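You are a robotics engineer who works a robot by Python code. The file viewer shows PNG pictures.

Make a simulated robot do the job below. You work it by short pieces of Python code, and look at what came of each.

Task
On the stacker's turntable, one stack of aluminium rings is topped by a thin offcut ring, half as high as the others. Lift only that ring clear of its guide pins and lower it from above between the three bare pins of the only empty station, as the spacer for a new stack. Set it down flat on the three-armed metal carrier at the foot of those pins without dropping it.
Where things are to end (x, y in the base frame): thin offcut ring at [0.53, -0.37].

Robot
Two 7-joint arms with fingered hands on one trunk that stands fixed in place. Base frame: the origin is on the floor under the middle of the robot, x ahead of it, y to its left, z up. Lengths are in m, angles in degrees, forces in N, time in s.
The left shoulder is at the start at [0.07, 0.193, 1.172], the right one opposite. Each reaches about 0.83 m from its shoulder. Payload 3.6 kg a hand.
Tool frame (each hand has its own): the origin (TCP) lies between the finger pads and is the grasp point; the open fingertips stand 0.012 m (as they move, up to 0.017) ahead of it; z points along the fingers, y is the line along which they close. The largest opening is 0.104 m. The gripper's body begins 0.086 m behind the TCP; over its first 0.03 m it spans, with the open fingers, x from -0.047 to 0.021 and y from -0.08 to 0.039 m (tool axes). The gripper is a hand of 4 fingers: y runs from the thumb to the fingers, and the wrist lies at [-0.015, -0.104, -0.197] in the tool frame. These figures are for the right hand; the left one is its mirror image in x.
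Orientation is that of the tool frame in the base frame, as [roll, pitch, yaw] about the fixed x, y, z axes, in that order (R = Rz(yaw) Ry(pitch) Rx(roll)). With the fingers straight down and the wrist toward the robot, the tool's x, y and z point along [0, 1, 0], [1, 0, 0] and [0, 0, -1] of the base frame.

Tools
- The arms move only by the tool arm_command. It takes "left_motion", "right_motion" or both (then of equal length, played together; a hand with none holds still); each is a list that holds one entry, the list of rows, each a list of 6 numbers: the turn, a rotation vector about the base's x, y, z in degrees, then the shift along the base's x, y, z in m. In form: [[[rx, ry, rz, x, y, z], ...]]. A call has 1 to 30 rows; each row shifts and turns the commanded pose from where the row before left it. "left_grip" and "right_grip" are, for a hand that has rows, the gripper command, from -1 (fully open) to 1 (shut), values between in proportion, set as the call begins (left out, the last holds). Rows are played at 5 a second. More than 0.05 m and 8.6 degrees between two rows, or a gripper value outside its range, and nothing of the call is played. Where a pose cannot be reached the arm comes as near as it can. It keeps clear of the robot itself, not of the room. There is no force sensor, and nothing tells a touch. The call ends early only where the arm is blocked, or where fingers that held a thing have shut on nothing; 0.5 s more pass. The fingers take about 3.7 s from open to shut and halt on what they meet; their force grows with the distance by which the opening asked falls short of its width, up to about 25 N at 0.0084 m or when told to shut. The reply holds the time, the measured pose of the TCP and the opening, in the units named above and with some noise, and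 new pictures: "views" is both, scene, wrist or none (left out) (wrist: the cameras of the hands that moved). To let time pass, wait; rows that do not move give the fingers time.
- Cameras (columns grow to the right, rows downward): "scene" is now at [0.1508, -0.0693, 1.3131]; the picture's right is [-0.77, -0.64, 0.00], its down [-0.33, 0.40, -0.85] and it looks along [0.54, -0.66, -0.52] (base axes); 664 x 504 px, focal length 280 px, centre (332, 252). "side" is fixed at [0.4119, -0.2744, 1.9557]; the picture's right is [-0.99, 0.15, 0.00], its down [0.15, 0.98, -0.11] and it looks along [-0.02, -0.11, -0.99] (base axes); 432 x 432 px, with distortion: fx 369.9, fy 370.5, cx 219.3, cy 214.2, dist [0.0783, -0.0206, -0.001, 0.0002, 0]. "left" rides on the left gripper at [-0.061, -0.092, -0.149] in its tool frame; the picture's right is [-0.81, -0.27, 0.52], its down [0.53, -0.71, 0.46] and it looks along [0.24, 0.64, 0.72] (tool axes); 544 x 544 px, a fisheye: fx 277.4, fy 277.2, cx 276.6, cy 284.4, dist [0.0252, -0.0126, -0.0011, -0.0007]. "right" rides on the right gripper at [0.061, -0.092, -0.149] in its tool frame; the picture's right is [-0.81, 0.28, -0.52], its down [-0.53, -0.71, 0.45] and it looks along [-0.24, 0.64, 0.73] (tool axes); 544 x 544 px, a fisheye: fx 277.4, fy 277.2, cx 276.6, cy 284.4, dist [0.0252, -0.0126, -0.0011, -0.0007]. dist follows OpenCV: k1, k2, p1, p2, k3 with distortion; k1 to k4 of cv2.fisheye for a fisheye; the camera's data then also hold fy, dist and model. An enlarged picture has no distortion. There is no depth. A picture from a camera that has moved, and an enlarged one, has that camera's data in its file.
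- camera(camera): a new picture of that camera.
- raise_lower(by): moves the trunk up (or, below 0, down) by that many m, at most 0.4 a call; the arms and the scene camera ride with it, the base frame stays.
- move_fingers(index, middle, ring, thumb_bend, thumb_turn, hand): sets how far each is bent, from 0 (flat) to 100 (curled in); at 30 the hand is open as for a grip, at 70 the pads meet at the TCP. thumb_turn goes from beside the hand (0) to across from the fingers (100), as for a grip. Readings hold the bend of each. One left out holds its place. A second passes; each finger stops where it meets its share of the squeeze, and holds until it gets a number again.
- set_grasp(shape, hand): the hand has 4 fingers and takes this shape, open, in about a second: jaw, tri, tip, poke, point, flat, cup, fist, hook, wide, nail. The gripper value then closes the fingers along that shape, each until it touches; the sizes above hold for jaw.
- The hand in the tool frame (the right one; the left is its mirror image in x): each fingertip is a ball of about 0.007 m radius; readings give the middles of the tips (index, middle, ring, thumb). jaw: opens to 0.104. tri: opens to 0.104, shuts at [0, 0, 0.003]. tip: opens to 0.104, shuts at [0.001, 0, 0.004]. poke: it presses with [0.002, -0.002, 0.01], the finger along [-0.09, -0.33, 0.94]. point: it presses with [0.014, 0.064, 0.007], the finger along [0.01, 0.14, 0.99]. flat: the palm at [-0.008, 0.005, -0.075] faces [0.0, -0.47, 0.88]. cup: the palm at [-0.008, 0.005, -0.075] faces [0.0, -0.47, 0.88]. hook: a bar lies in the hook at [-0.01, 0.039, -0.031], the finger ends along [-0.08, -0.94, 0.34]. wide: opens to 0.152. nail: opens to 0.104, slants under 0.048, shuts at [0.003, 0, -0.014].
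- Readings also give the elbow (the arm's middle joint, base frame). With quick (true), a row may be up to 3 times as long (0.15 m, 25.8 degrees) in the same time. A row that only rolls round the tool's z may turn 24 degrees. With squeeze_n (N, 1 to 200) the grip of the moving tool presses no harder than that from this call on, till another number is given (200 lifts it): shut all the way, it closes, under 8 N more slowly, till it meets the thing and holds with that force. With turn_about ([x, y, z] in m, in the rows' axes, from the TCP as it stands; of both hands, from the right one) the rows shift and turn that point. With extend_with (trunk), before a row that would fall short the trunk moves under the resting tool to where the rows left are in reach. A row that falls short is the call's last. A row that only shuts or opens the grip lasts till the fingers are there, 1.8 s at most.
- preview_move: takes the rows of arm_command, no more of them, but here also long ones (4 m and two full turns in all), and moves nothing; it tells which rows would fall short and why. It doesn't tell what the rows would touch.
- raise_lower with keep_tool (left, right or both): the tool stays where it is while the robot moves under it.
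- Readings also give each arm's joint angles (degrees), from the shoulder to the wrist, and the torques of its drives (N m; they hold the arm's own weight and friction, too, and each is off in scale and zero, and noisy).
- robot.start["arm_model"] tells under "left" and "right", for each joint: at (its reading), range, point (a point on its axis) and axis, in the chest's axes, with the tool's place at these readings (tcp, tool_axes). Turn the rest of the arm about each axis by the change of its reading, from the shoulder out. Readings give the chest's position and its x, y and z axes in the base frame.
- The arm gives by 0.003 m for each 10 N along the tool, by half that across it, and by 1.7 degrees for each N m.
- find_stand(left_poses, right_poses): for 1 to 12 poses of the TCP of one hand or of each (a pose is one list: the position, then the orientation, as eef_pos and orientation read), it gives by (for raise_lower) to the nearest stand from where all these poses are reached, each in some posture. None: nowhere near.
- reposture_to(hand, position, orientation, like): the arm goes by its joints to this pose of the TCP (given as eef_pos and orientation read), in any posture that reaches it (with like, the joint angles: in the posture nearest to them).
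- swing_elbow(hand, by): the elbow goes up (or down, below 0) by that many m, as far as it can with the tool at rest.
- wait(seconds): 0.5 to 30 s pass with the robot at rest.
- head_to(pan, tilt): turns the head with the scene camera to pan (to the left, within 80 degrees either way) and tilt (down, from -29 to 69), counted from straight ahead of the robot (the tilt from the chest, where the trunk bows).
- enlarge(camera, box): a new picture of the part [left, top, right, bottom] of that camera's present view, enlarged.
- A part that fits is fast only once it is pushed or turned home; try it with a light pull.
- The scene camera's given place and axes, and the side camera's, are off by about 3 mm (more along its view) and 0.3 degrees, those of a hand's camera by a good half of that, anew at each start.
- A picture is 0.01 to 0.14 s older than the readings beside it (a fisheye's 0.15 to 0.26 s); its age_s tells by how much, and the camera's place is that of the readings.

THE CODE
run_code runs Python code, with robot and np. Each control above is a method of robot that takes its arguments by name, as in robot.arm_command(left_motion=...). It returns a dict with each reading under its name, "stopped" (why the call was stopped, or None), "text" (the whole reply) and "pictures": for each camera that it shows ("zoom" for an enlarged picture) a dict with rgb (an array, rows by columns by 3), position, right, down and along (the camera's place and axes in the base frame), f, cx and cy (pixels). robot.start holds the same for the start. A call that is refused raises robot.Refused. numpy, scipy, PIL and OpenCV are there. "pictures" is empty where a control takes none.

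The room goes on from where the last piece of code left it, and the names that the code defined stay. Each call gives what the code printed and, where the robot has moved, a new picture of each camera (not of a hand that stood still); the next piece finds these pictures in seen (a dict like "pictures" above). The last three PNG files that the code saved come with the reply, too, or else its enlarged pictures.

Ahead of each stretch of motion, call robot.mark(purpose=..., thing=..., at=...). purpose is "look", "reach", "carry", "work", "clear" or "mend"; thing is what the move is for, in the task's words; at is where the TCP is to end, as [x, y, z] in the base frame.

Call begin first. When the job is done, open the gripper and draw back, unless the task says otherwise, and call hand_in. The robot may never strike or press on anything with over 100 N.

Request:
begin()

```text
The code runs in /workdir/runs/start0.
t: 0.0
left_eef_pos: [0.4139, -0.0667, 1.288]
left_orientation: [-179.9, 0.1, 90.1]
left_finger_gap: 0.1039
left_shape: jaw
left_bend: [30.0, 30.0, 30.0, 30.0, 97.0]
left_fingertips: [[-0.0067, 0.0577, 0.003], [0.0108, 0.0597, 0.0041], [0.0283, 0.0597, 0.0011], [-0.0001, -0.059, 0.0028]]
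left_joint angles: [159.5, 10.2, -76.5, 90.5, 94.8, -104.2, 81.5]
left_joint torques: [10.97, 2.51, 3.91, -1.88, -0.65, 0.14, 0.16]
left_elbow: [0.2978, 0.2182, 1.3842]
right_eef_pos: [0.2455, -0.3405, 1.2544]
right_orientation: [179.9, 0.0, 90.1]
right_finger_gap: 0.1036
right_shape: jaw
right_bend: [30.0, 30.0, 30.0, 30.0, 97.0]
right_fingertips: [[0.0059, 0.0579, 0.0026], [-0.0102, 0.0589, 0.0039], [-0.0272, 0.0591, 0.0006], [0.0001, -0.0594, 0.0026]]
right_joint angles: [84.8, 96.7, 15.0, 124.4, -63.1, 114.1, -140.0]
right_joint torques: [1.52, 6.17, 2.91, -2.98, -0.37, -0.51, 0.06]
right_elbow: [0.0474, -0.5016, 1.2198]
trunk travel left (down, up): [-0.405, 0.131]
chest position: [0.0514, 0.0002, 1.1803]
chest axes: [[0.8842, 0.0002, -0.4672], [-0.0002, 1.0, 0.0], [0.4672, 0.0001, 0.8842]]
head pan, tilt: [-50.5, 31.4]
at 0 s; pictures: scene, right, left, side
```

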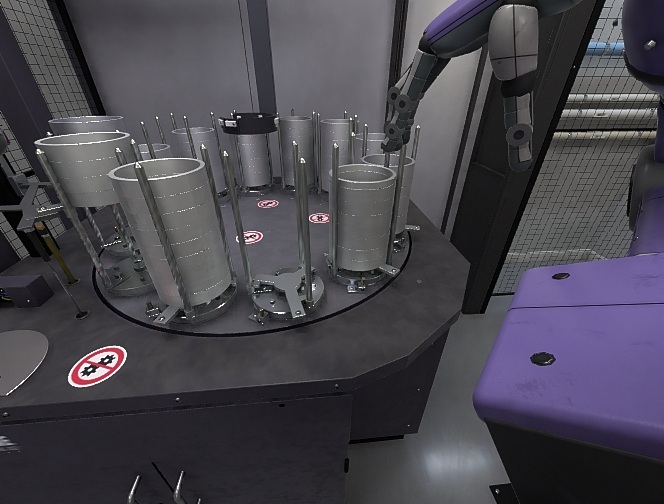

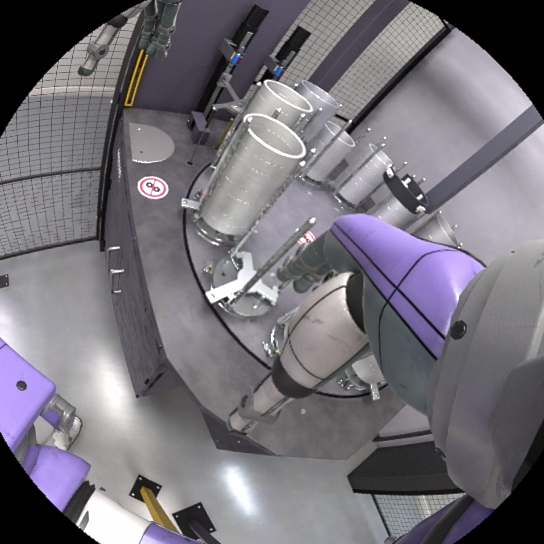

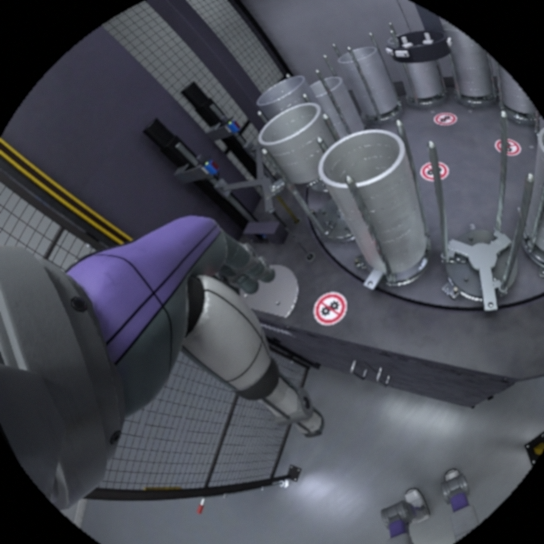

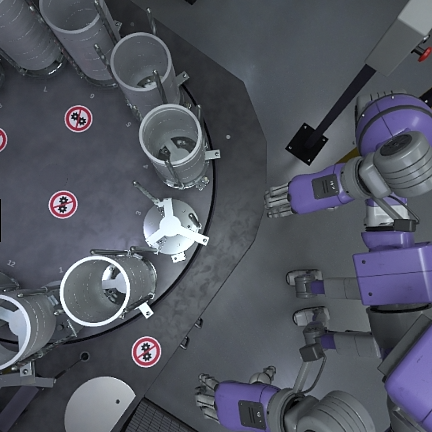

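```python
import cv2
from PIL import Image
print(robot.start.keys())
for k,v in robot.start['pictures'].items():
    print(k,{a:b for a,b in v.items() if a!='rgb'})
z1=robot.enlarge(camera='scene',box=[90,130,250,290])['pictures']['zoom']
z2=robot.enlarge(camera='scene',box=[300,130,430,260])['pictures']['zoom']
z3=robot.enlarge(camera='scene',box=[20,100,150,230])['pictures']['zoom']
print({a:b for a,b in z1.items() if a!='rgb'},z1['rgb'].shape)
print(robot.start['arm_model'])
```

```text
dict_keys(['stopped', 'text', 't', 'left_eef_pos', 'left_orientation', 'left_finger_gap', 'left_shape', 'left_bend', 'left_fingertips', 'left_joint angles', 'left_joint torques', 'left_elbow', 'right_eef_pos', 'right_orientation', 'right_finger_gap', 'right_shape', 'right_bend', 'right_fingertips', 'right_joint angles', 'right_joint torques', 'right_elbow', 'trunk travel left (down, up)', 'chest position', 'chest axes', 'head pan, tilt', 'pictures', 'arm_model'])
scene {'position': array([ 0.1508, -0.0693,  1.3131]), 'right': array([-0.7714, -0.6364,  0.    ]), 'down': array([-0.3316,  0.402 , -0.8535]), 'along': array([ 0.5431, -0.6584, -0.5211]), 'f': 279.6, 'cx': 332.0, 'cy': 252.0, 'age_s': 0.037}
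right {'position': array([ 0.1526, -0.2796,  1.4038]), 'right': array([ 0.2731, -0.8105,  0.5182]), 'down': array([-0.7124, -0.5324, -0.4573]), 'along': array([ 0.6465, -0.2443, -0.7227]), 'f': 277.4, 'cx': 276.6, 'cy': 284.4, 'fy': 277.2, 'dist': array([ 0.0252, -0.0126, -0.0011, -0.0007]), 'model': 'fisheye', 'age_s': 0.206}
left {'position': array([ 0.3227, -0.127 ,  1.4365]), 'right': array([-0.273 , -0.8118, -0.5161]), 'down': array([-0.7142,  0.5305, -0.4566]), 'along': array([ 0.6445,  0.2439, -0.7247]), 'f': 277.4, 'cx': 276.6, 'cy': 284.4, 'fy': 277.2, 'dist': array([ 0.0252, -0.0126, -0.0011, -0.0007]), 'model': 'fisheye', 'age_s': 0.189}
side {'position': array([ 0.4119, -0.2744,  1.9557]), 'right': array([-0.9884,  0.1516,  0.    ]), 'down': array([ 0.1507,  0.9824, -0.1108]), 'along': array([-0.0168, -0.1095, -0.9938]), 'f': 369.9, 'cx': 219.3, 'cy': 214.2, 'fy': 370.5, 'dist': array([ 0.0783, -0.0206, -0.001 ,  0.0002,  0.    ]), 'model': 'radial', 'age_s': 0.052}
{'position': array([ 0.1508, -0.0693,  1.3131]), 'right': array([-0.7714, -0.6364,  0.    ]), 'down': array([-0.3316,  0.402 , -0.8535]), 'along': array([ 0.5431, -0.6584, -0.5211]), 'f': 880.7, 'cx': 842.3, 'cy': 384.3, 'age_s': 0.037} (504, 664, 3)
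{'left': {'at': [159.47, 10.22, -76.51, 90.46, 94.82, -104.22, 81.52], 'range': [[-66.0, 170.0], [-23.0, 147.0], [-147.0, 147.0], [2.0, 144.0], [-164.0, 164.0], [-115.0, 115.0], [-172.0, 172.0]], 'point': [[0.02, 0.1246, 0.0], [0.02, 0.1926, 0.0], [0.0523, 0.2092, 0.0863], [0.123, 0.22, 0.2947], [0.1182, 0.1367, 0.3433], [0.0868, -0.051, 0.3895], [0.1365, -0.051, 0.3661]], 'axis': [[0.0, -1.0, 0.0], [-0.9365, 0.0, 0.3506], [-0.3451, -0.1773, -0.9217], [0.9252, -0.2296, -0.3022], [0.1608, 0.9584, -0.2359], [-0.4202, -0.1498, -0.895], [-0.9052, 0.0002, 0.425]], 'slides': [False, False, False, False, False, False, False], 'tcp': [0.2713, -0.0662, 0.2639], 'tool_axes': [[-0.0008, 1.0, -0.0022], [0.8842, 0.0017, 0.4671], [0.4671, -0.0016, -0.8842]]}, 'right': {'at': [84.81, 96.7, 15.03, 124.43, -63.07, 114.14, -140.0], 'range': [[-66.0, 170.0], [-23.0, 147.0], [-147.0, 147.0], [2.0, 144.0], [-164.0, 164.0], [-115.0, 115.0], [-172.0, 172.0]], 'point': [[0.02, -0.1246, 0.0], [0.02, -0.1926, 0.0], [0.0091, -0.2856, 0.001], [-0.0212, -0.5016, 0.032], [-0.0336, -0.4709, 0.1228], [-0.048, -0.3561, 0.2808], [0.0018, -0.3561, 0.2575]], 'axis': [[0.0, -1.0, 0.0], [-0.0905, 0.0, -0.9959], [-0.1162, -0.9932, 0.0106], [-0.9787, 0.1127, -0.1715], [-0.0738, 0.5866, 0.8065], [-0.2725, 0.7661, -0.5821], [0.9056, -0.0001, -0.4241]], 'slides': [False, False, False, False, False, False, False], 'tcp': [0.1366, -0.3411, 0.1554], 'tool_axes': [[0.0001, 1.0, 0.0001], [0.8837, -0.0002, 0.468], [0.468, 0.0, -0.8837]]}}
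at 0 s; pictures: 002_zoom.png, 003_zoom.png, 004_zoom.png
```

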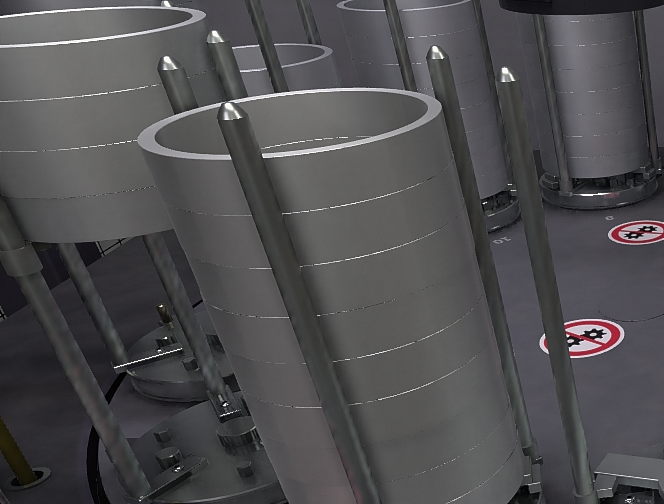

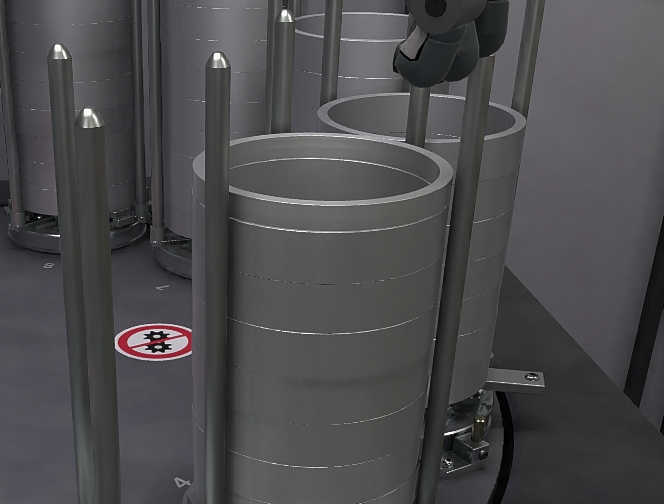

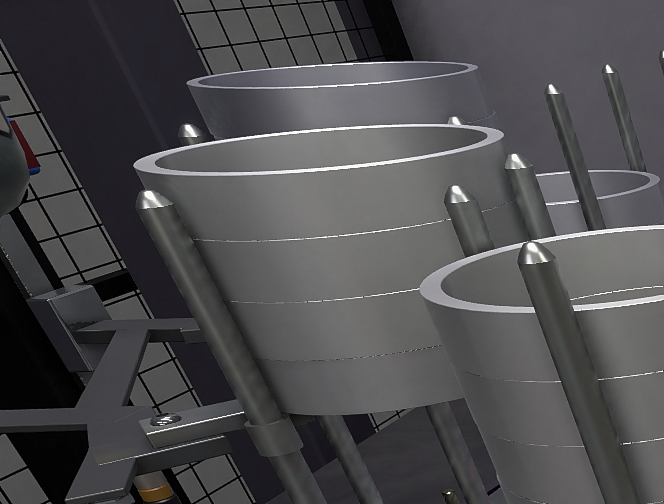

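```python
s1=robot.enlarge(camera='side',box=[125,90,225,200])['pictures']['zoom']
s2=robot.enlarge(camera='side',box=[120,170,220,270])['pictures']['zoom']
z4=robot.enlarge(camera='scene',box=[210,135,340,335])['pictures']['zoom']
for z in (s1,s2,z4,z2): print({a:b for a,b in z.items() if a!='rgb'},z['rgb'].shape)
```

```text
{'position': array([ 0.4119, -0.2744,  1.9557]), 'right': array([-0.9884,  0.1516,  0.    ]), 'down': array([ 0.1507,  0.9824, -0.1108]), 'along': array([-0.0168, -0.1095, -0.9938]), 'f': 1469.4, 'cx': 390.9, 'cy': 487.9, 'age_s': 0.052} (432, 432, 3)
{'position': array([ 0.4119, -0.2744,  1.9557]), 'right': array([-0.9884,  0.1516,  0.    ]), 'down': array([ 0.1507,  0.9824, -0.1108]), 'along': array([-0.0168, -0.1095, -0.9938]), 'f': 1602.8, 'cx': 428.3, 'cy': 191.0, 'age_s': 0.052} (432, 432, 3)
{'position': array([ 0.1508, -0.0693,  1.3131]), 'right': array([-0.7714, -0.6364,  0.    ]), 'down': array([-0.3316,  0.402 , -0.8535]), 'along': array([ 0.5431, -0.6584, -0.5211]), 'f': 704.6, 'cx': 475.6, 'cy': 294.8, 'age_s': 0.037} (504, 664, 3)
{'position': array([ 0.1508, -0.0693,  1.3131]), 'right': array([-0.7714, -0.6364,  0.    ]), 'down': array([-0.3316,  0.402 , -0.8535]), 'along': array([ 0.5431, -0.6584, -0.5211]), 'f': 1084.0, 'cx': 204.1, 'cy': 473.0, 'age_s': 0.037} (504, 664, 3)
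at 0 s; pictures: 005_zoom.png, 006_zoom.png, 007_zoom.png
```

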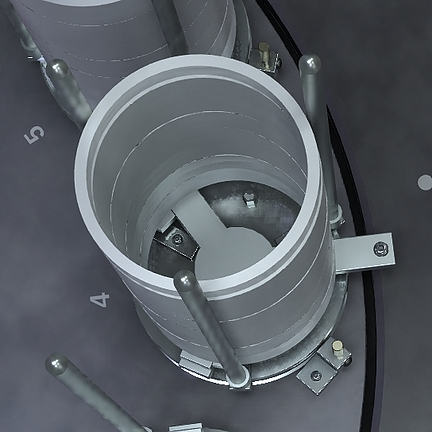

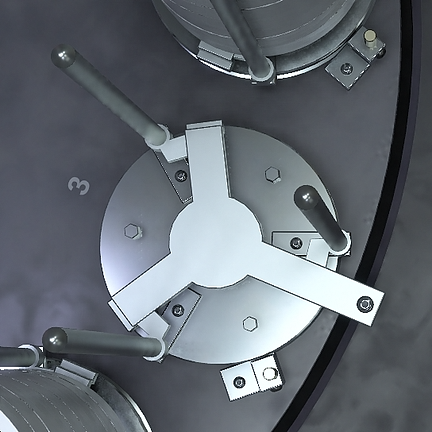

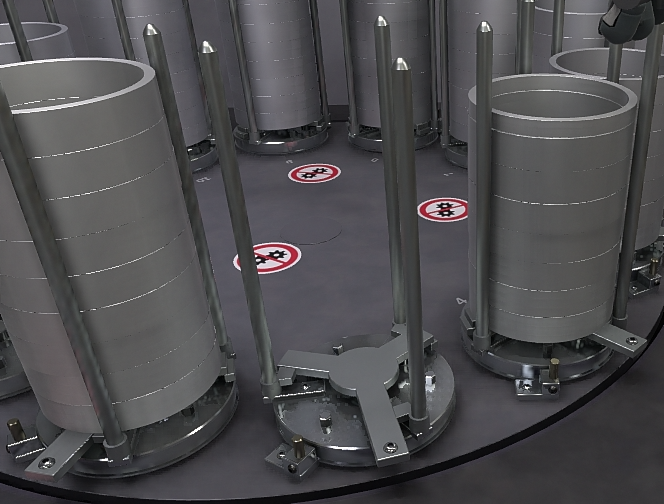

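```python
def ray(p,uv):
    u,v=uv
    if 'dist' in p:
        K=np.array([[p['f'],0,p['cx']],[0,p.get('fy',p['f']),p['cy']],[0,0,1.]])
        pt=np.array([[[u,v]]],float)
        if p['model']=='fisheye': x,y=cv2.fisheye.undistortPoints(pt,K,np.array(p['dist'],float))[0,0]
        else: x,y=cv2.undistortPoints(pt,K,np.array(p['dist'],float))[0,0]
    else:
        x,y=(u-p['cx'])/p['f'],(v-p['cy'])/p['f']
    d=x*p['right']+y*p['down']+p['along']
    return np.array(p['position']),d/np.linalg.norm(d)
def proj(p,X):
    X=np.atleast_2d(X)-p['position']
    c=np.stack([X@p['right'],X@p['down'],X@p['along']],1)
    if 'dist' in p:
        K=np.array([[p['f'],0,p['cx']],[0,p.get('fy',p['f']),p['cy']],[0,0,1.]])
        if p['model']=='fisheye': return cv2.fisheye.projectPoints(c[:,None,:].copy(),np.zeros(3),np.zeros(3),K,np.array(p['dist'],float))[0][:,0]
        return cv2.projectPoints(c,np.zeros(3),np.zeros(3),K,np.array(p['dist'],float))[0][:,0]
    return np.stack([p['cx']+p['f']*c[:,0]/c[:,2],p['cy']+p['f']*c[:,1]/c[:,2]],1)
def tri(*obs):
    A=np.zeros((3,3));b=np.zeros(3);rs=[]
    for p,uv in obs:
        o,d=ray(p,uv);M=np.eye(3)-np.outer(d,d);A+=M;b+=M@o;rs.append((o,M))
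    X=np.linalg.solve(A,b)
    return X.round(4),[round(float(np.linalg.norm(M@(X-o))),4) for o,M in rs]
def onz(p,uv,z):
    o,d=ray(p,uv);return o+d*(z-o[2])/d[2]
print('E pins',tri((s2,(62,56)),(z4,(382,17))),tri((s2,(306,196)),(z4,(401,59))),tri((s2,(53,340)),(z4,(206,42))))
print('S pins',tri((s1,(183,280)),(z2,(218,54))),tri((s1,(57,68)),(z2,(285,10))))
print('screw',tri((s2,(366,304)),(z4,(390,446))),tri((s1,(381,248)),(z4,(632,340))))
print('hub',tri((s2,(215,242)),(z4,(363,367))))
l1=robot.enlarge(camera='left',box=[410,100,544,320])['pictures']['zoom']
r1=robot.enlarge(camera='right',box=[190,200,330,330])['pictures']['zoom']
z5=robot.enlarge(camera='scene',box=[235,250,345,335])['pictures']['zoom']
for z in (l1,r1,z5): print({a:b for a,b in z.items() if a!='rgb'},z['rgb'].shape)
```

```text
E pins (array([ 0.5568, -0.4473,  1.217 ]), [0.0036, 0.0036]) (array([ 0.4539, -0.3642,  1.2166]), [0.0028, 0.0028]) (array([ 0.5786, -0.3161,  1.2176]), [0.0026, 0.0026])
S pins (array([ 0.4862, -0.4807,  1.2166]), [0.0034, 0.0034]) (array([ 0.5358, -0.6025,  1.2172]), [0.0033, 0.0033])
screw (array([ 0.4429, -0.3222,  0.951 ]), [0.002, 0.002]) (array([ 0.3738, -0.5551,  0.9501]), [0.0027, 0.0027])
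hub (array([ 0.5309, -0.3758,  0.9489]), [0.0026, 0.0026])
{'position': array([ 0.3227, -0.127 ,  1.4365]), 'right': array([-0.273 , -0.8118, -0.5161]), 'down': array([-0.7142,  0.5305, -0.4566]), 'along': array([ 0.6445,  0.2439, -0.7247]), 'f': 233.1, 'cx': 43.9, 'cy': 499.7, 'age_s': 0.189} (544, 544, 3)
{'position': array([ 0.1526, -0.2796,  1.4038]), 'right': array([ 0.2731, -0.8105,  0.5182]), 'down': array([-0.7124, -0.5324, -0.4573]), 'along': array([ 0.6465, -0.2443, -0.7227]), 'f': 1021.8, 'cx': 338.9, 'cy': 349.9, 'age_s': 0.206} (544, 544, 3)
{'position': array([ 0.1508, -0.0693,  1.3131]), 'right': array([-0.7714, -0.6364,  0.    ]), 'down': array([-0.3316,  0.402 , -0.8535]), 'along': array([ 0.5431, -0.6584, -0.5211]), 'f': 1657.9, 'cx': 581.0, 'cy': 11.9, 'age_s': 0.037} (504, 664, 3)
at 0 s; pictures: 008_zoom.png, 009_zoom.png, 010_zoom.png
```

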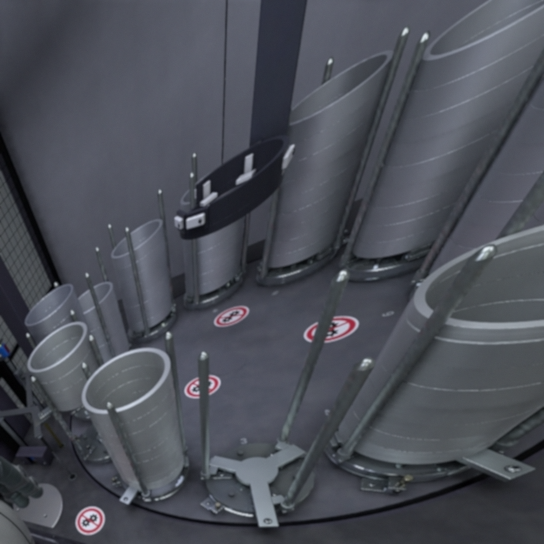

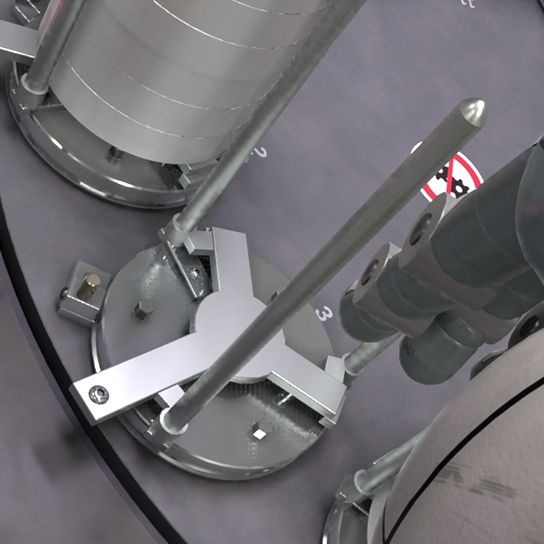

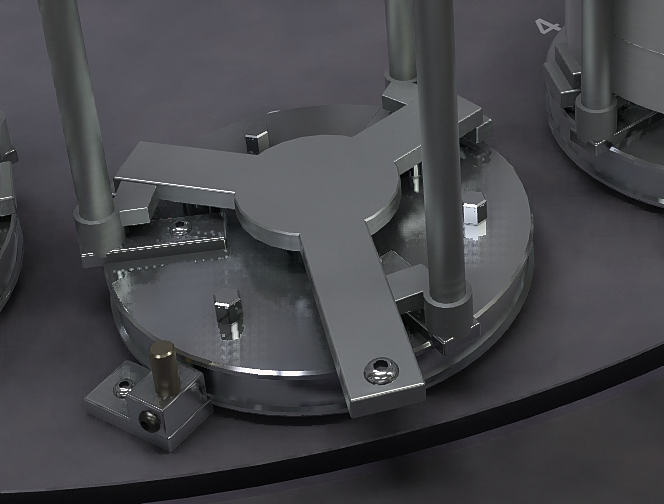

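```python
h1=robot.enlarge(camera='side',box=[255,110,432,270])['pictures']['zoom']
h2=robot.enlarge(camera='scene',box=[360,0,600,185])['pictures']['zoom']
h3=robot.enlarge(camera='side',box=[185,330,385,432])['pictures']['zoom']
for z in (h1,h2,h3): print(z['f'],z['cx'],z['cy'])
```

```text
927.0 -88.9 275.6
761.7 -71.2 686.5
813.6 74.7 -39.3
at 0 s; pictures: 011_zoom.png, 012_zoom.png, 013_zoom.png
```

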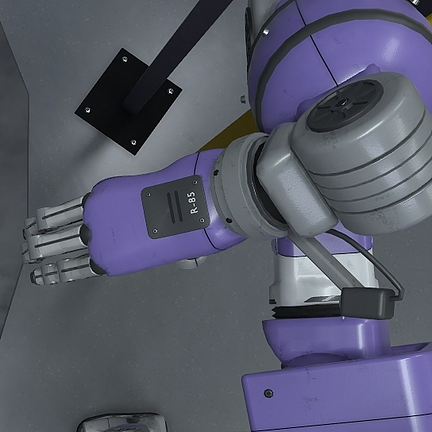

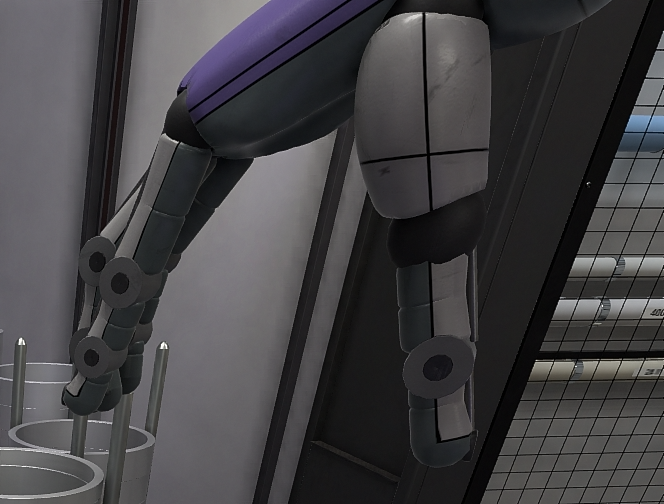

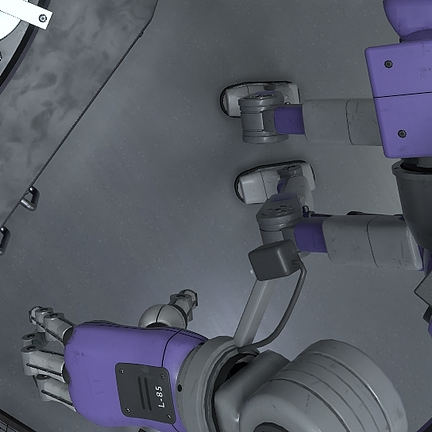

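```python
a1=robot.enlarge(camera='scene',box=[310,130,420,214])['pictures']['zoom']
a2=robot.enlarge(camera='side',box=[131,97,208,174])['pictures']['zoom']
a3=robot.enlarge(camera='scene',box=[215,130,325,214])['pictures']['zoom']
def up(z,name,k=2):
    Image.fromarray(z['rgb']).resize((z['rgb'].shape[1]*k,z['rgb'].shape[0]*k),Image.BICUBIC).save(name)
up(a1,'a1.png');up(a2,'a2.png');up(a3,'a3.png')
```

```text
at 0 s; pictures: a1.png, a2.png, a3.png
```

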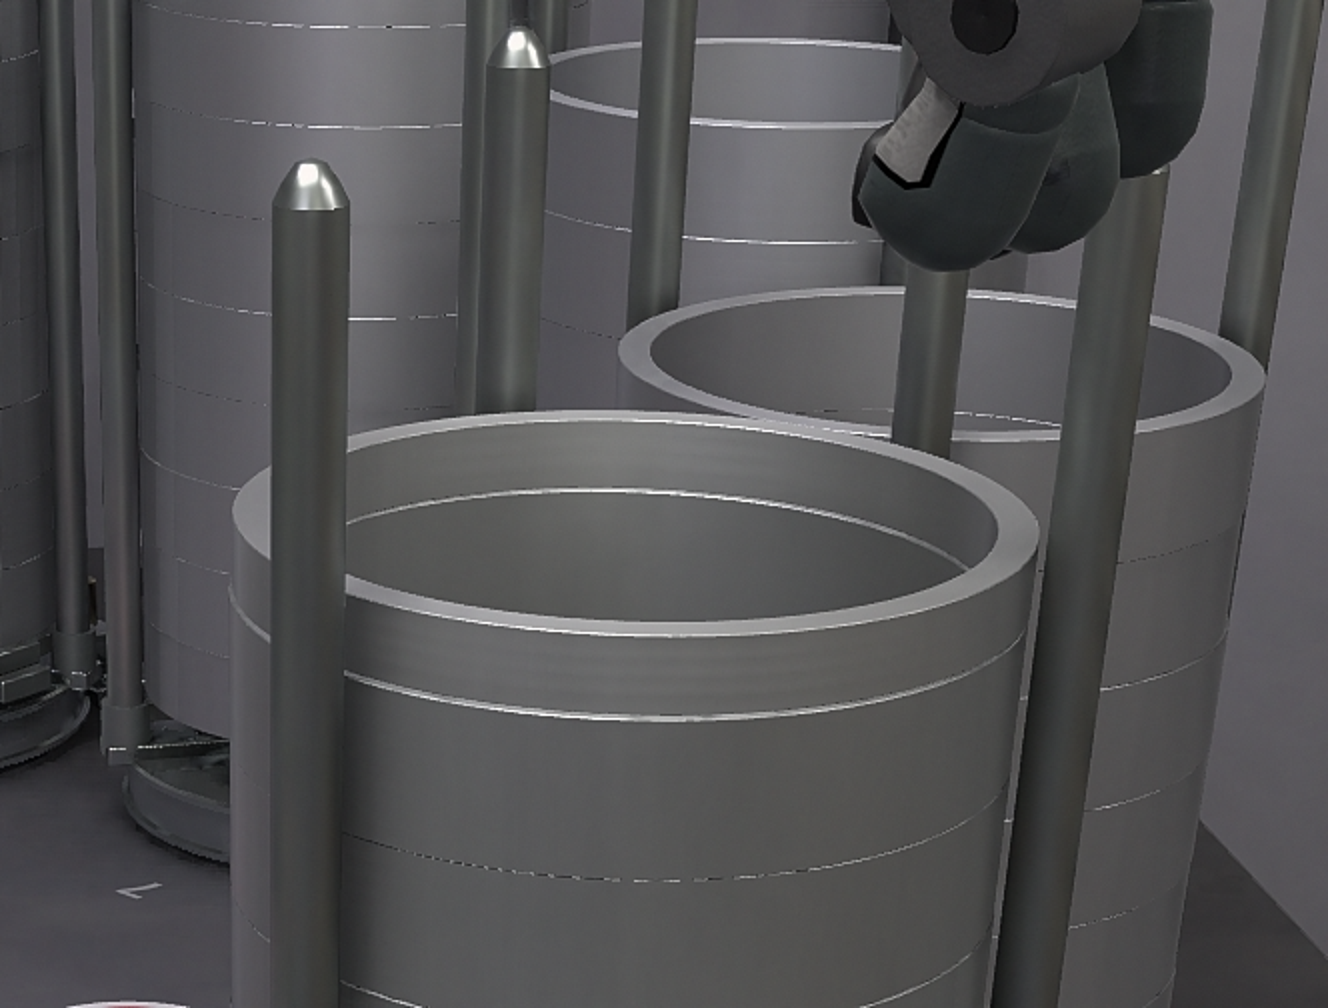

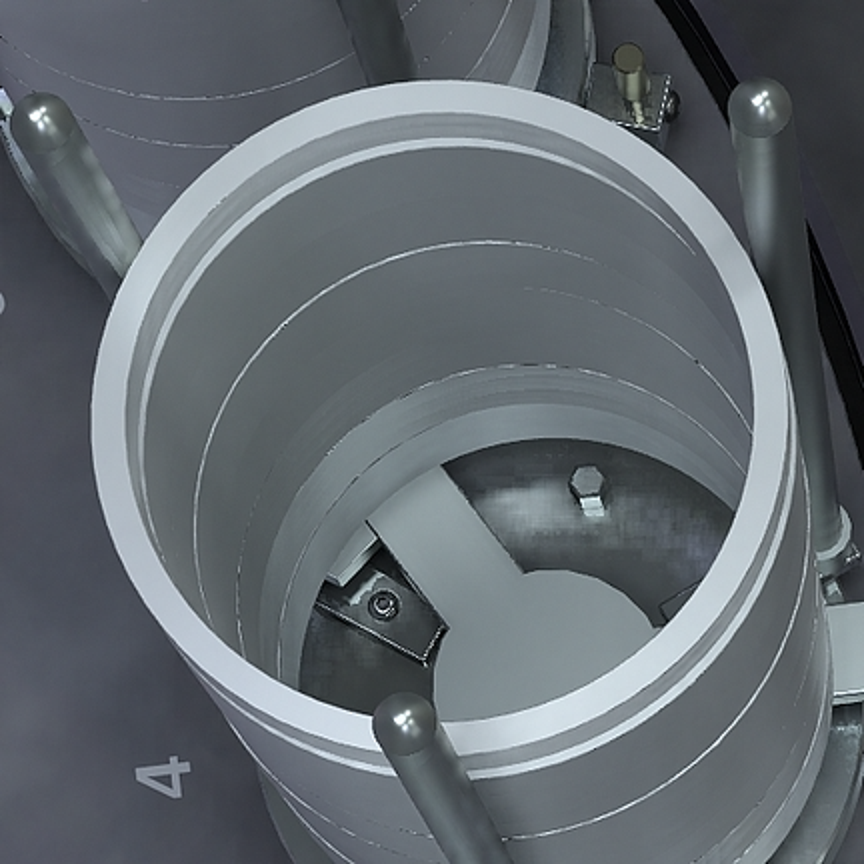

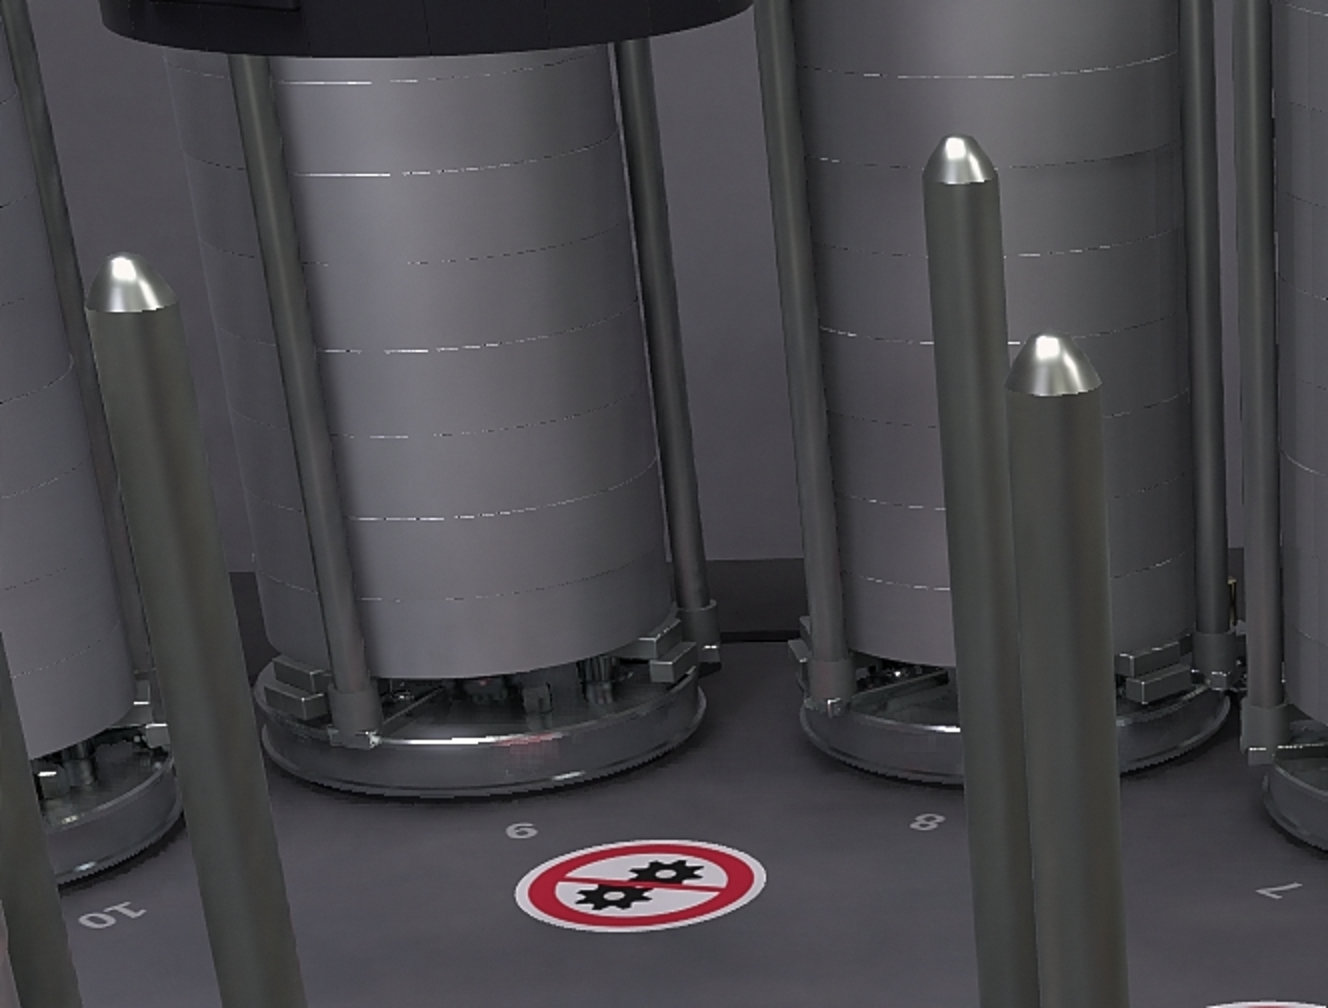

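```python
b1=robot.enlarge(camera='side',box=[126,175,212,261])['pictures']['zoom']
b2=robot.enlarge(camera='left',box=[420,95,540,200])['pictures']['zoom']
b3=robot.enlarge(camera='right',box=[235,105,365,235])['pictures']['zoom']
up(b1,'b1.png');up(b2,'b2.png');up(b3,'b3.png')
for z in (b1,b2,b3): print(z['f'],z['cx'],z['cy'])
```

```text
1863.3 468.2 196.7
302.1 -104.1 647.7
908.9 177.1 707.6
at 0 s; pictures: b1.png, b2.png, b3.png
```

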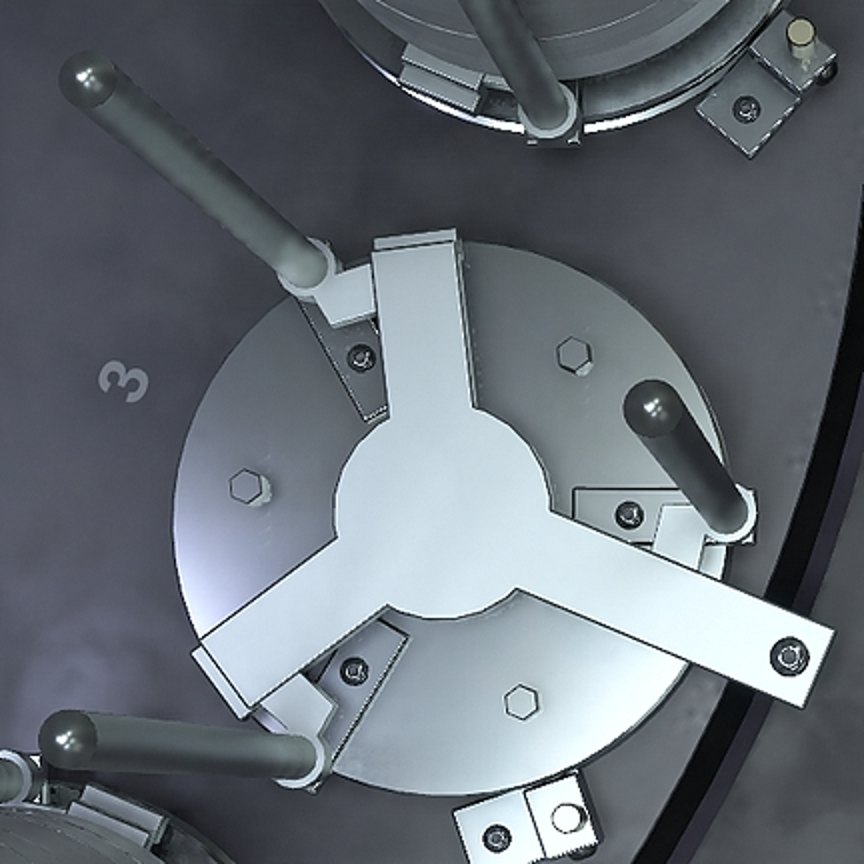

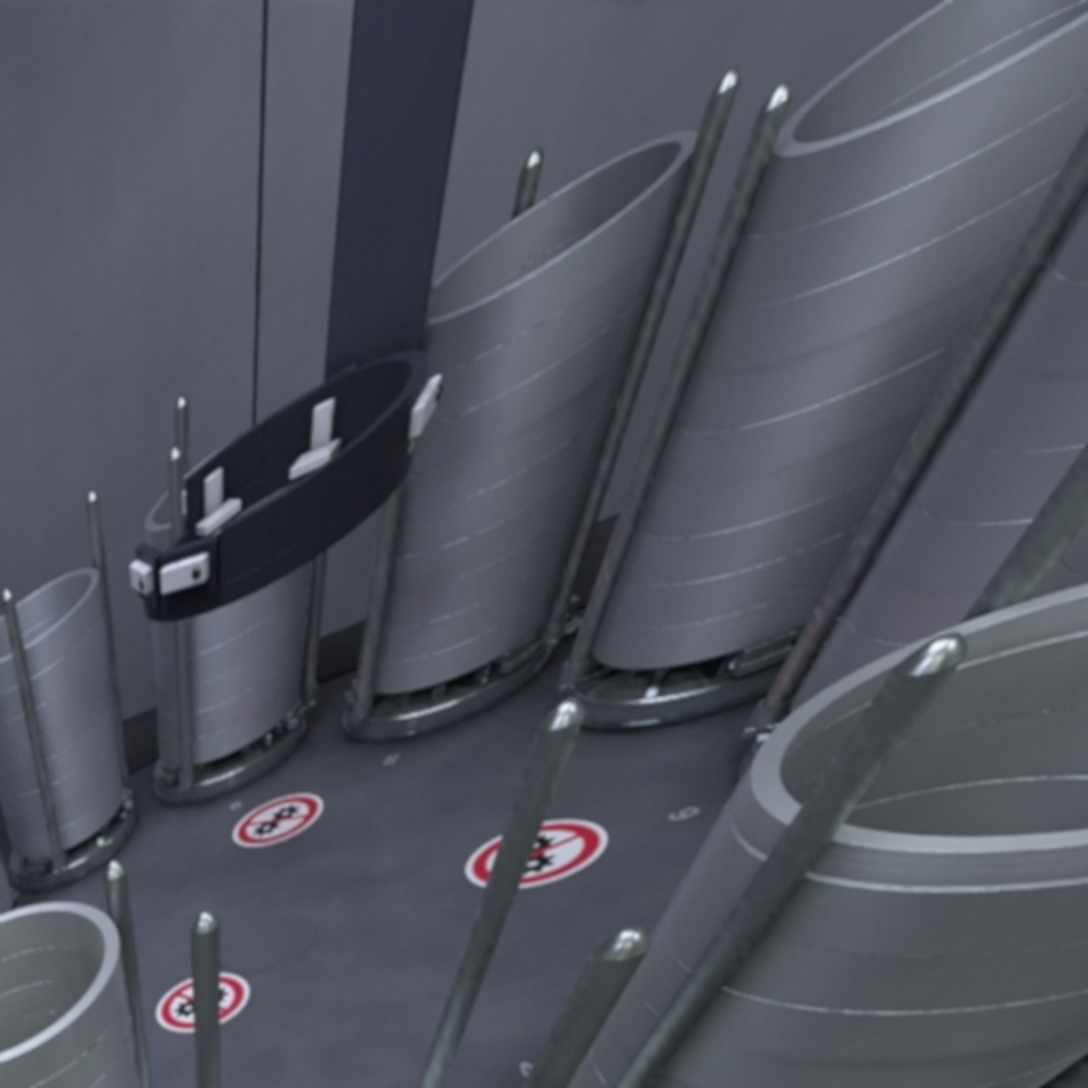

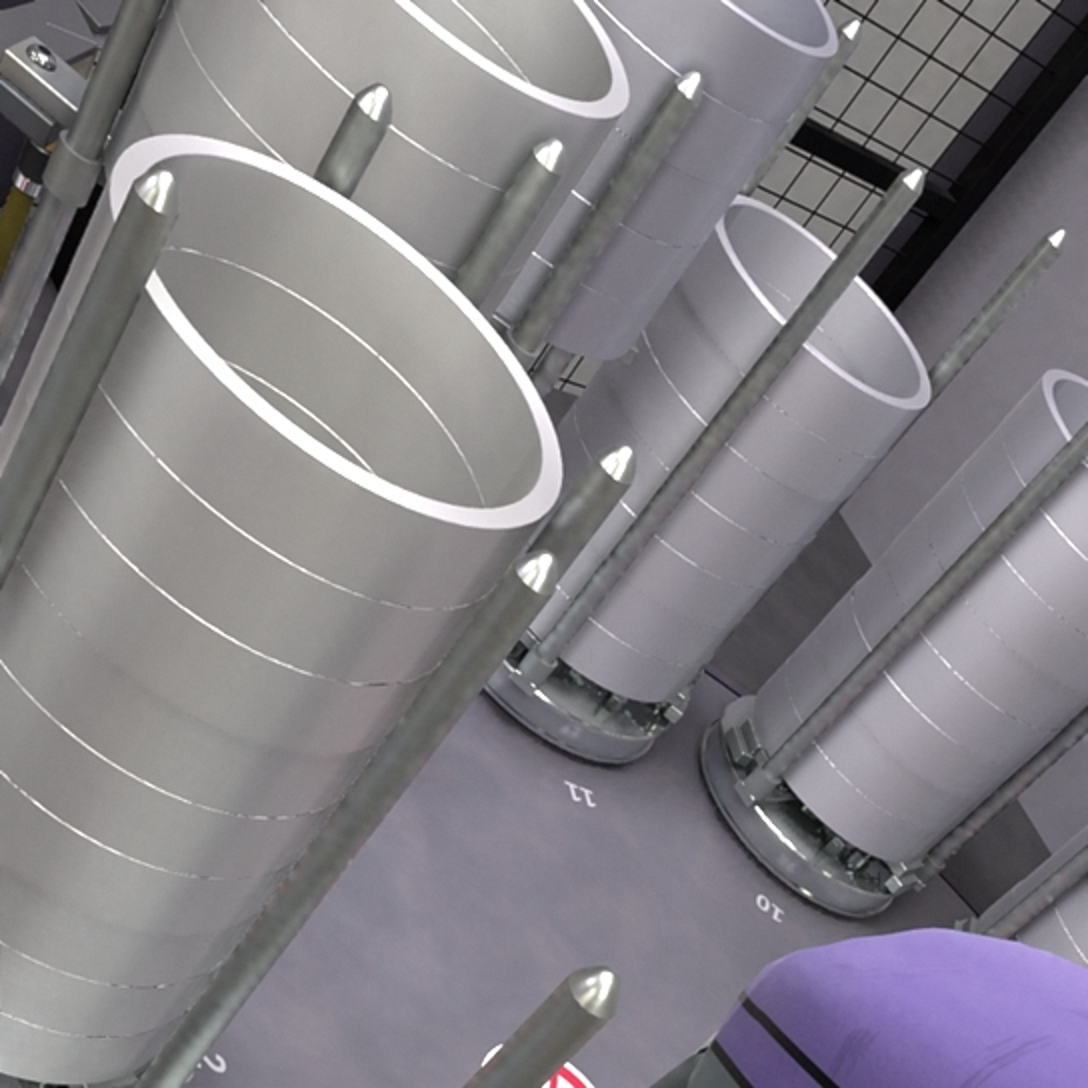

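```python
from scipy.optimize import least_squares
from scipy.spatial.transform import Rotation as Rot
def adj(p,d):
    # d: offset in the camera's own axes (3 shift, 3 rot)
    q=dict(p);B=np.stack([p['right'],p['down'],p['along']],1)
    q['position']=p['position']+B@d[:3]
    B2=B@Rot.from_rotvec(d[3:]).as_matrix()
    q['right'],q['down'],q['along']=B2.T
    return q
H=lambda u,v:(u/2,v/2)
cams=['scene','side','left','right']
obs=[('scene',a1,'SC',H(311,203)),('scene',a1,'SA',H(519,63)),('scene',a3,'EC',H(132,303)),('scene',a3,'EA',H(961,177)),('scene',a3,'EB',H(1053,386)),
('side',a2,'SA',H(43,123)),('side',a2,'SB',H(760,108)),('side',a2,'SC',H(404.5,723)),('side',b1,'EA',H(88,79)),('side',b1,'EB',H(652.5,408.5)),('side',b1,'EC',H(68,739)),
('left',b2,'EC',H(205,929)),('left',b2,'EA',H(565,720)),('left',b2,'EB',H(625,949)),('left',b2,'SC',H(935,661)),
('right',b3,'EC',H(534,580)),('right',b3,'EB',H(590,1000)),
('side',b1,'k0',H(835,630)),('side',b1,'k1',H(803,707)),('scene',z5,'k0',(425,386)),('scene',z5,'k1',(350,402)),('right',r1,'k0',(97,419)),('right',r1,'k1',(73,383)),
('side',b1,'k2',H(199,642)),('side',b1,'k3',H(248,708)),('scene',z5,'k2',(141,142)),('scene',z5,'k3',(114,177)),('right',r1,'k2',(246,234)),('right',r1,'k3',(214,227)),
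('side',b1,'k4',H(518,588)),('scene',z5,'k4',(300,234)),('right',r1,'k4',(197,331)),('side',b1,'hub',H(442.5,511)),('left',l1,'k0',(277,526)),('left',l1,'k1',(258,526))]
def unpack(x):
    D={c:x[6*i:6*i+6] for i,c in enumerate(cams)}
    ex,ey,ea,sx,sy,sa,rE,rS,zp,zc=x[24:34]
    P={}
    for n,a in zip('CBA',(0,120,240)):
        P['E'+n]=np.array([ex+rE*np.cos(np.radians(ea+a)),ey+rE*np.sin(np.radians(ea+a)),zp])
        P['S'+n]=np.array([sx+rS*np.cos(np.radians(sa+a)),sy+rS*np.sin(np.radians(sa+a)),zp])
    P['hub']=np.array([ex,ey,zc])
    for i in range(5):P['k%d'%i]=np.array([x[34+2*i],x[35+2*i],zc])
    return D,P
def res(x):
    D,P=unpack(x);r=[]
    for c,p,n,uv in obs:
        o,d=ray(adj(p,D[c]),uv);v=P[n]-o
        r+=list((v-d*(v@d))/(0.0006 if c=='left' else 0.0003))
    for c in cams:
        k=1 if c in('scene','side') else 0.6
        r+=list(D[c]/(k*np.array([.002,.002,.004,.004,.004,.004])))
    return np.array(r)
x0=np.r_[np.zeros(24),.53,-.376,51,.476,-.556,81,.077,.077,1.21,.949,[.45,-.32]*5]
sol=least_squares(res,x0,x_scale='jac');D,P=unpack(sol.x)
sd=np.sqrt(np.diag(np.linalg.inv(sol.jac.T@sol.jac)))
np.set_printoptions(suppress=True,precision=4,linewidth=150)
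print(sol.cost,sol.x[24:34],sd[24:34]);print(D)
print(np.linalg.norm(sol.fun[:3*len(obs)].reshape(-1,3),axis=1))
# ring
outA=[(232,510),(600,410),(1040,530),(680,636),(400,607),(900,615),(800,424),(400,428)]
innA=[(998,528),(680,621),(600,420),(400,590),(900,597)]
outB=[(91,420),(440,80),(789,420),(500,751),(200,171),(700,643),(200,665),(680,174)]
innB=[(126,420),(440,114),(754,420),(500,717),(300,692),(650,193)]
def rr(x):
    r=[]
    for p,c,pts,R in((a1,'scene',outA,x[3]),(a1,'scene',innA,x[4]),(a2,'side',outB,x[3]),(a2,'side',innB,x[4])):
        t=np.linspace(0,2*np.pi,4000);U=proj(adj(p,D[c]),np.stack([x[0]+R*np.cos(t),x[1]+R*np.sin(t),0*t+x[2]],1))
        for uv in pts:
            e=U-np.array(H(*uv));i=np.argmin((e**2).sum(1));T=U[(i+1)%3999]-U[i-1];T/=np.linalg.norm(T);r.append(e[i,0]*T[1]-e[i,1]*T[0])
    return np.array(r)
s=least_squares(rr,[.476,-.556,1.17,.0685,.061],diff_step=1e-5);print(s.x,s.fun)
ring=s.x
# ring height from the seam
o,d=ray(adj(a1,D['scene']),H(680,716))
for uv in ((680,636),(680,715),(680,880)):
    o,d=ray(adj(a1,D['scene']),H(*uv));a=d[:2]@d[:2];b=2*d[:2]@(o[:2]-ring[:2]);c=((o[:2]-ring[:2])**2).sum()-ring[3]**2
    print(o+d*(-b-np.sqrt(b*b-4*a*c))/2/a)
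print('pin dia',63/2/a2['f']*((P['SC']-a2['position'])@a2['along']))
print(P)
```

```text
30.05586068734302 [ 0.5307 -0.3732 50.8794  0.4764 -0.5547 82.3286  0.0772  0.0769  1.2073  0.9447] [0.0017 0.0012 0.1306 0.0016 0.0019 0.1548 0.0004 0.0004 0.0016 0.0028]
{'scene': array([-0.0045,  0.0034,  0.0017, -0.0015, -0.001 , -0.0016]), 'side': array([ 0.002 ,  0.0015,  0.0028,  0.0001, -0.0005,  0.0034]), 'left': array([ 0.0006, -0.0009, -0.0028, -0.0023,  0.004 , -0.0012]), 'right': array([ 0.0011,  0.0004, -0.0023,  0.    , -0.0041,  0.0008])}
[0.2595 0.8318 1.1503 0.267  0.2432 0.5115 0.3858 0.1162 0.0564 0.9934 0.6104 2.4675 0.6138 1.2263 1.3904 0.8276 0.9416 0.4696 1.6386 1.8346 0.758
 0.9488 1.3991 1.03   0.8516 0.6335 0.5232 0.6203 1.0983 1.3452 1.018  1.0014 0.6288 0.9115 1.8595]
[ 0.4774 -0.5564  1.1459  0.0696  0.0625] [ 0.2182 -0.2433 -0.0845 -0.0963 -0.4902 -0.2109  0.0458 -1.4718  0.0023 -0.577  -0.4883 -0.5425  0.063  -0.1422  0.247   0.4051 -0.0849  1.9575
  1.0049 -1.2201 -1.3463  0.1353  0.1931  0.6874  0.7473 -0.1401 -1.0497]
[ 0.4323 -0.5034  1.1459]
[ 0.4317 -0.504   1.1332]
[ 0.4303 -0.5052  1.1055]
pin dia 0.011552879037607627
{'EC': array([ 0.5794, -0.3133,  1.2073]), 'SC': array([ 0.4867, -0.4785,  1.2073]), 'EB': array([ 0.4544, -0.361 ,  1.2073]), 'SB': array([ 0.4053, -0.5839,  1.2073]), 'EA': array([ 0.5582, -0.4454,  1.2073]), 'SA': array([ 0.5373, -0.6017,  1.2073]), 'hub': array([ 0.5307, -0.3732,  0.9447]), 'k0': array([ 0.4304, -0.3247,  0.9447]), 'k1': array([ 0.4423, -0.3051,  0.9447]), 'k2': array([ 0.6006, -0.3484,  0.9447]), 'k3': array([ 0.5902, -0.3288,  0.9447]), 'k4': array([ 0.514 , -0.3494,  0.9447])}
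at 0 s; pictures: none, as the robot has not moved
```

```python
def Rtool(phi,alpha):
    # phi: direction from ring centre to the grasp; alpha: finger side raised
    y=-np.array([np.cos(np.radians(phi)),np.sin(np.radians(phi)),0]);z=np.array([0,0,-1.]);x=np.cross(y,z)
    a=np.radians(alpha);y2=y*np.cos(a)-z*np.sin(a);z2=np.cross(x,y2)
    return Rot.from_matrix(np.stack([x,y2,z2],1))
def eul(R):return R.as_euler('xyz',degrees=True)
def seg(p0,R0,p1,R1):return list((R1*R0.inv()).as_rotvec(degrees=True))+list(np.array(p1)-p0)
st=robot.start
p0=np.array(st['right_eef_pos']);R0=Rot.from_euler('xyz',st['right_orientation'],degrees=True)
u=lambda a:np.array([np.cos(np.radians(a)),np.sin(np.radians(a)),0])
Rg=Rtool(139,8);pg=np.array([ring[0],ring[1],1.144])+.066*u(139)
Re=Rtool(110,8);pe=np.array([.5307,-.3732,.956])+.066*u(110)
print(eul(Rg),pg,eul(Re),pe)
W=[(p0,R0),(pg+[0,0,.04],Rg),(pg,Rg),(pg+[0,0,.11],Rg),(np.r_[pe[:2],1.254],Re),(pe,Re)]
rows=[seg(*W[i],*W[i+1]) for i in range(len(W)-1)]
r=robot.preview_move(right_motion=[[[float(v) for v in q] for q in rows]]);print(r['text']);print({k:v for k,v in r.items() if k not in('text','pictures')})
print(robot.find_stand(right_poses=[[float(v) for v in list(p)+list(eul(R))] for p,R in W[1:]])['text'])
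M=st['arm_model']['right']
def fk(q,rd=st):
    pts=np.array(M['point']);ax=np.array(M['axis']);T=np.eye(4);out=[]
    for i in range(7):
        out.append(T[:3,:3]@pts[i]+T[:3,3])
        Ri=Rot.from_rotvec(ax[i]/np.linalg.norm(ax[i])*np.radians(q[i]-M['at'][i])).as_matrix()
        A=np.eye(4);A[:3,:3]=Ri;A[:3,3]=pts[i]-Ri@pts[i];T=T@A
    C=np.array(rd['chest axes']).T;c=np.array(rd['chest position'])
    return C@(T[:3,:3]@M['tcp']+T[:3,3])+c,Rot.from_matrix(C@T[:3,:3]@np.array(M['tool_axes']).T),np.array(out)@C.T+c
lo,hi=np.array(M['range']).T
def ik(p,R,q0,rd=st):
    def f(q):
        a,b,_=fk(q,rd);return np.r_[(a-p)*1000,(b*R.inv()).as_rotvec(degrees=True)*3,(q-q0)*.02]
    return least_squares(f,np.clip(q0,lo+.01,hi-.01),bounds=(lo,hi))
q=np.array(M['at'])
for i in range(len(W)-1):
    for t in np.linspace(0,1,11)[1:]:
        p=W[i][0]*(1-t)+W[i+1][0]*t;R=Rot.from_rotvec((W[i+1][1]*W[i][1].inv()).as_rotvec()*t)*W[i][1]
        s_=ik(p,R,q);q=s_.x
    print(q.round(0),round(s_.cost,2),fk(q)[2][[3,5]].round(3).tolist())
```

```text
[172.   0.  49.] [ 0.4276 -0.5131  1.144 ] [172.   0.  20.] [ 0.5081 -0.3112  0.956 ]
every row is in reach
right fingertips at the last pose, as now bent (base frame): [[0.533, -0.364, 0.961], [0.518, -0.371, 0.96], [0.501, -0.376, 0.964], [0.488, -0.257, 0.946]]
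{'stopped': None, 'every row is in reach': '', 'right fingertips at the last pose, as now bent (base frame)': [[0.533, -0.364, 0.961], [0.518, -0.371, 0.96], [0.501, -0.376, 0.964], [0.488, -0.257, 0.946]]}
by: 0.0
[  89.   88.  -22.  108. -118.  101. -133.] 0.01 [[0.103, -0.504, 1.183], [0.319, -0.439, 1.365]]
[  85.   97.  -30.  112. -114.   88. -126.] 0.0 [[0.064, -0.504, 1.204], [0.319, -0.439, 1.325]]
[ 121.   76.  -38.   98. -125.  115. -143.] 0.02 [[0.16, -0.491, 1.198], [0.319, -0.439, 1.435]]
[ 170.   41. -116.   91.  -97.  115.  -80.] 0.13 [[0.235, -0.375, 1.364], [0.449, -0.194, 1.435]]
[ 143.   47. -128.  113. -115.   96.  -46.] 0.01 [[0.286, -0.404, 1.251], [0.449, -0.193, 1.137]]
at 0 s; pictures: scene, side
```

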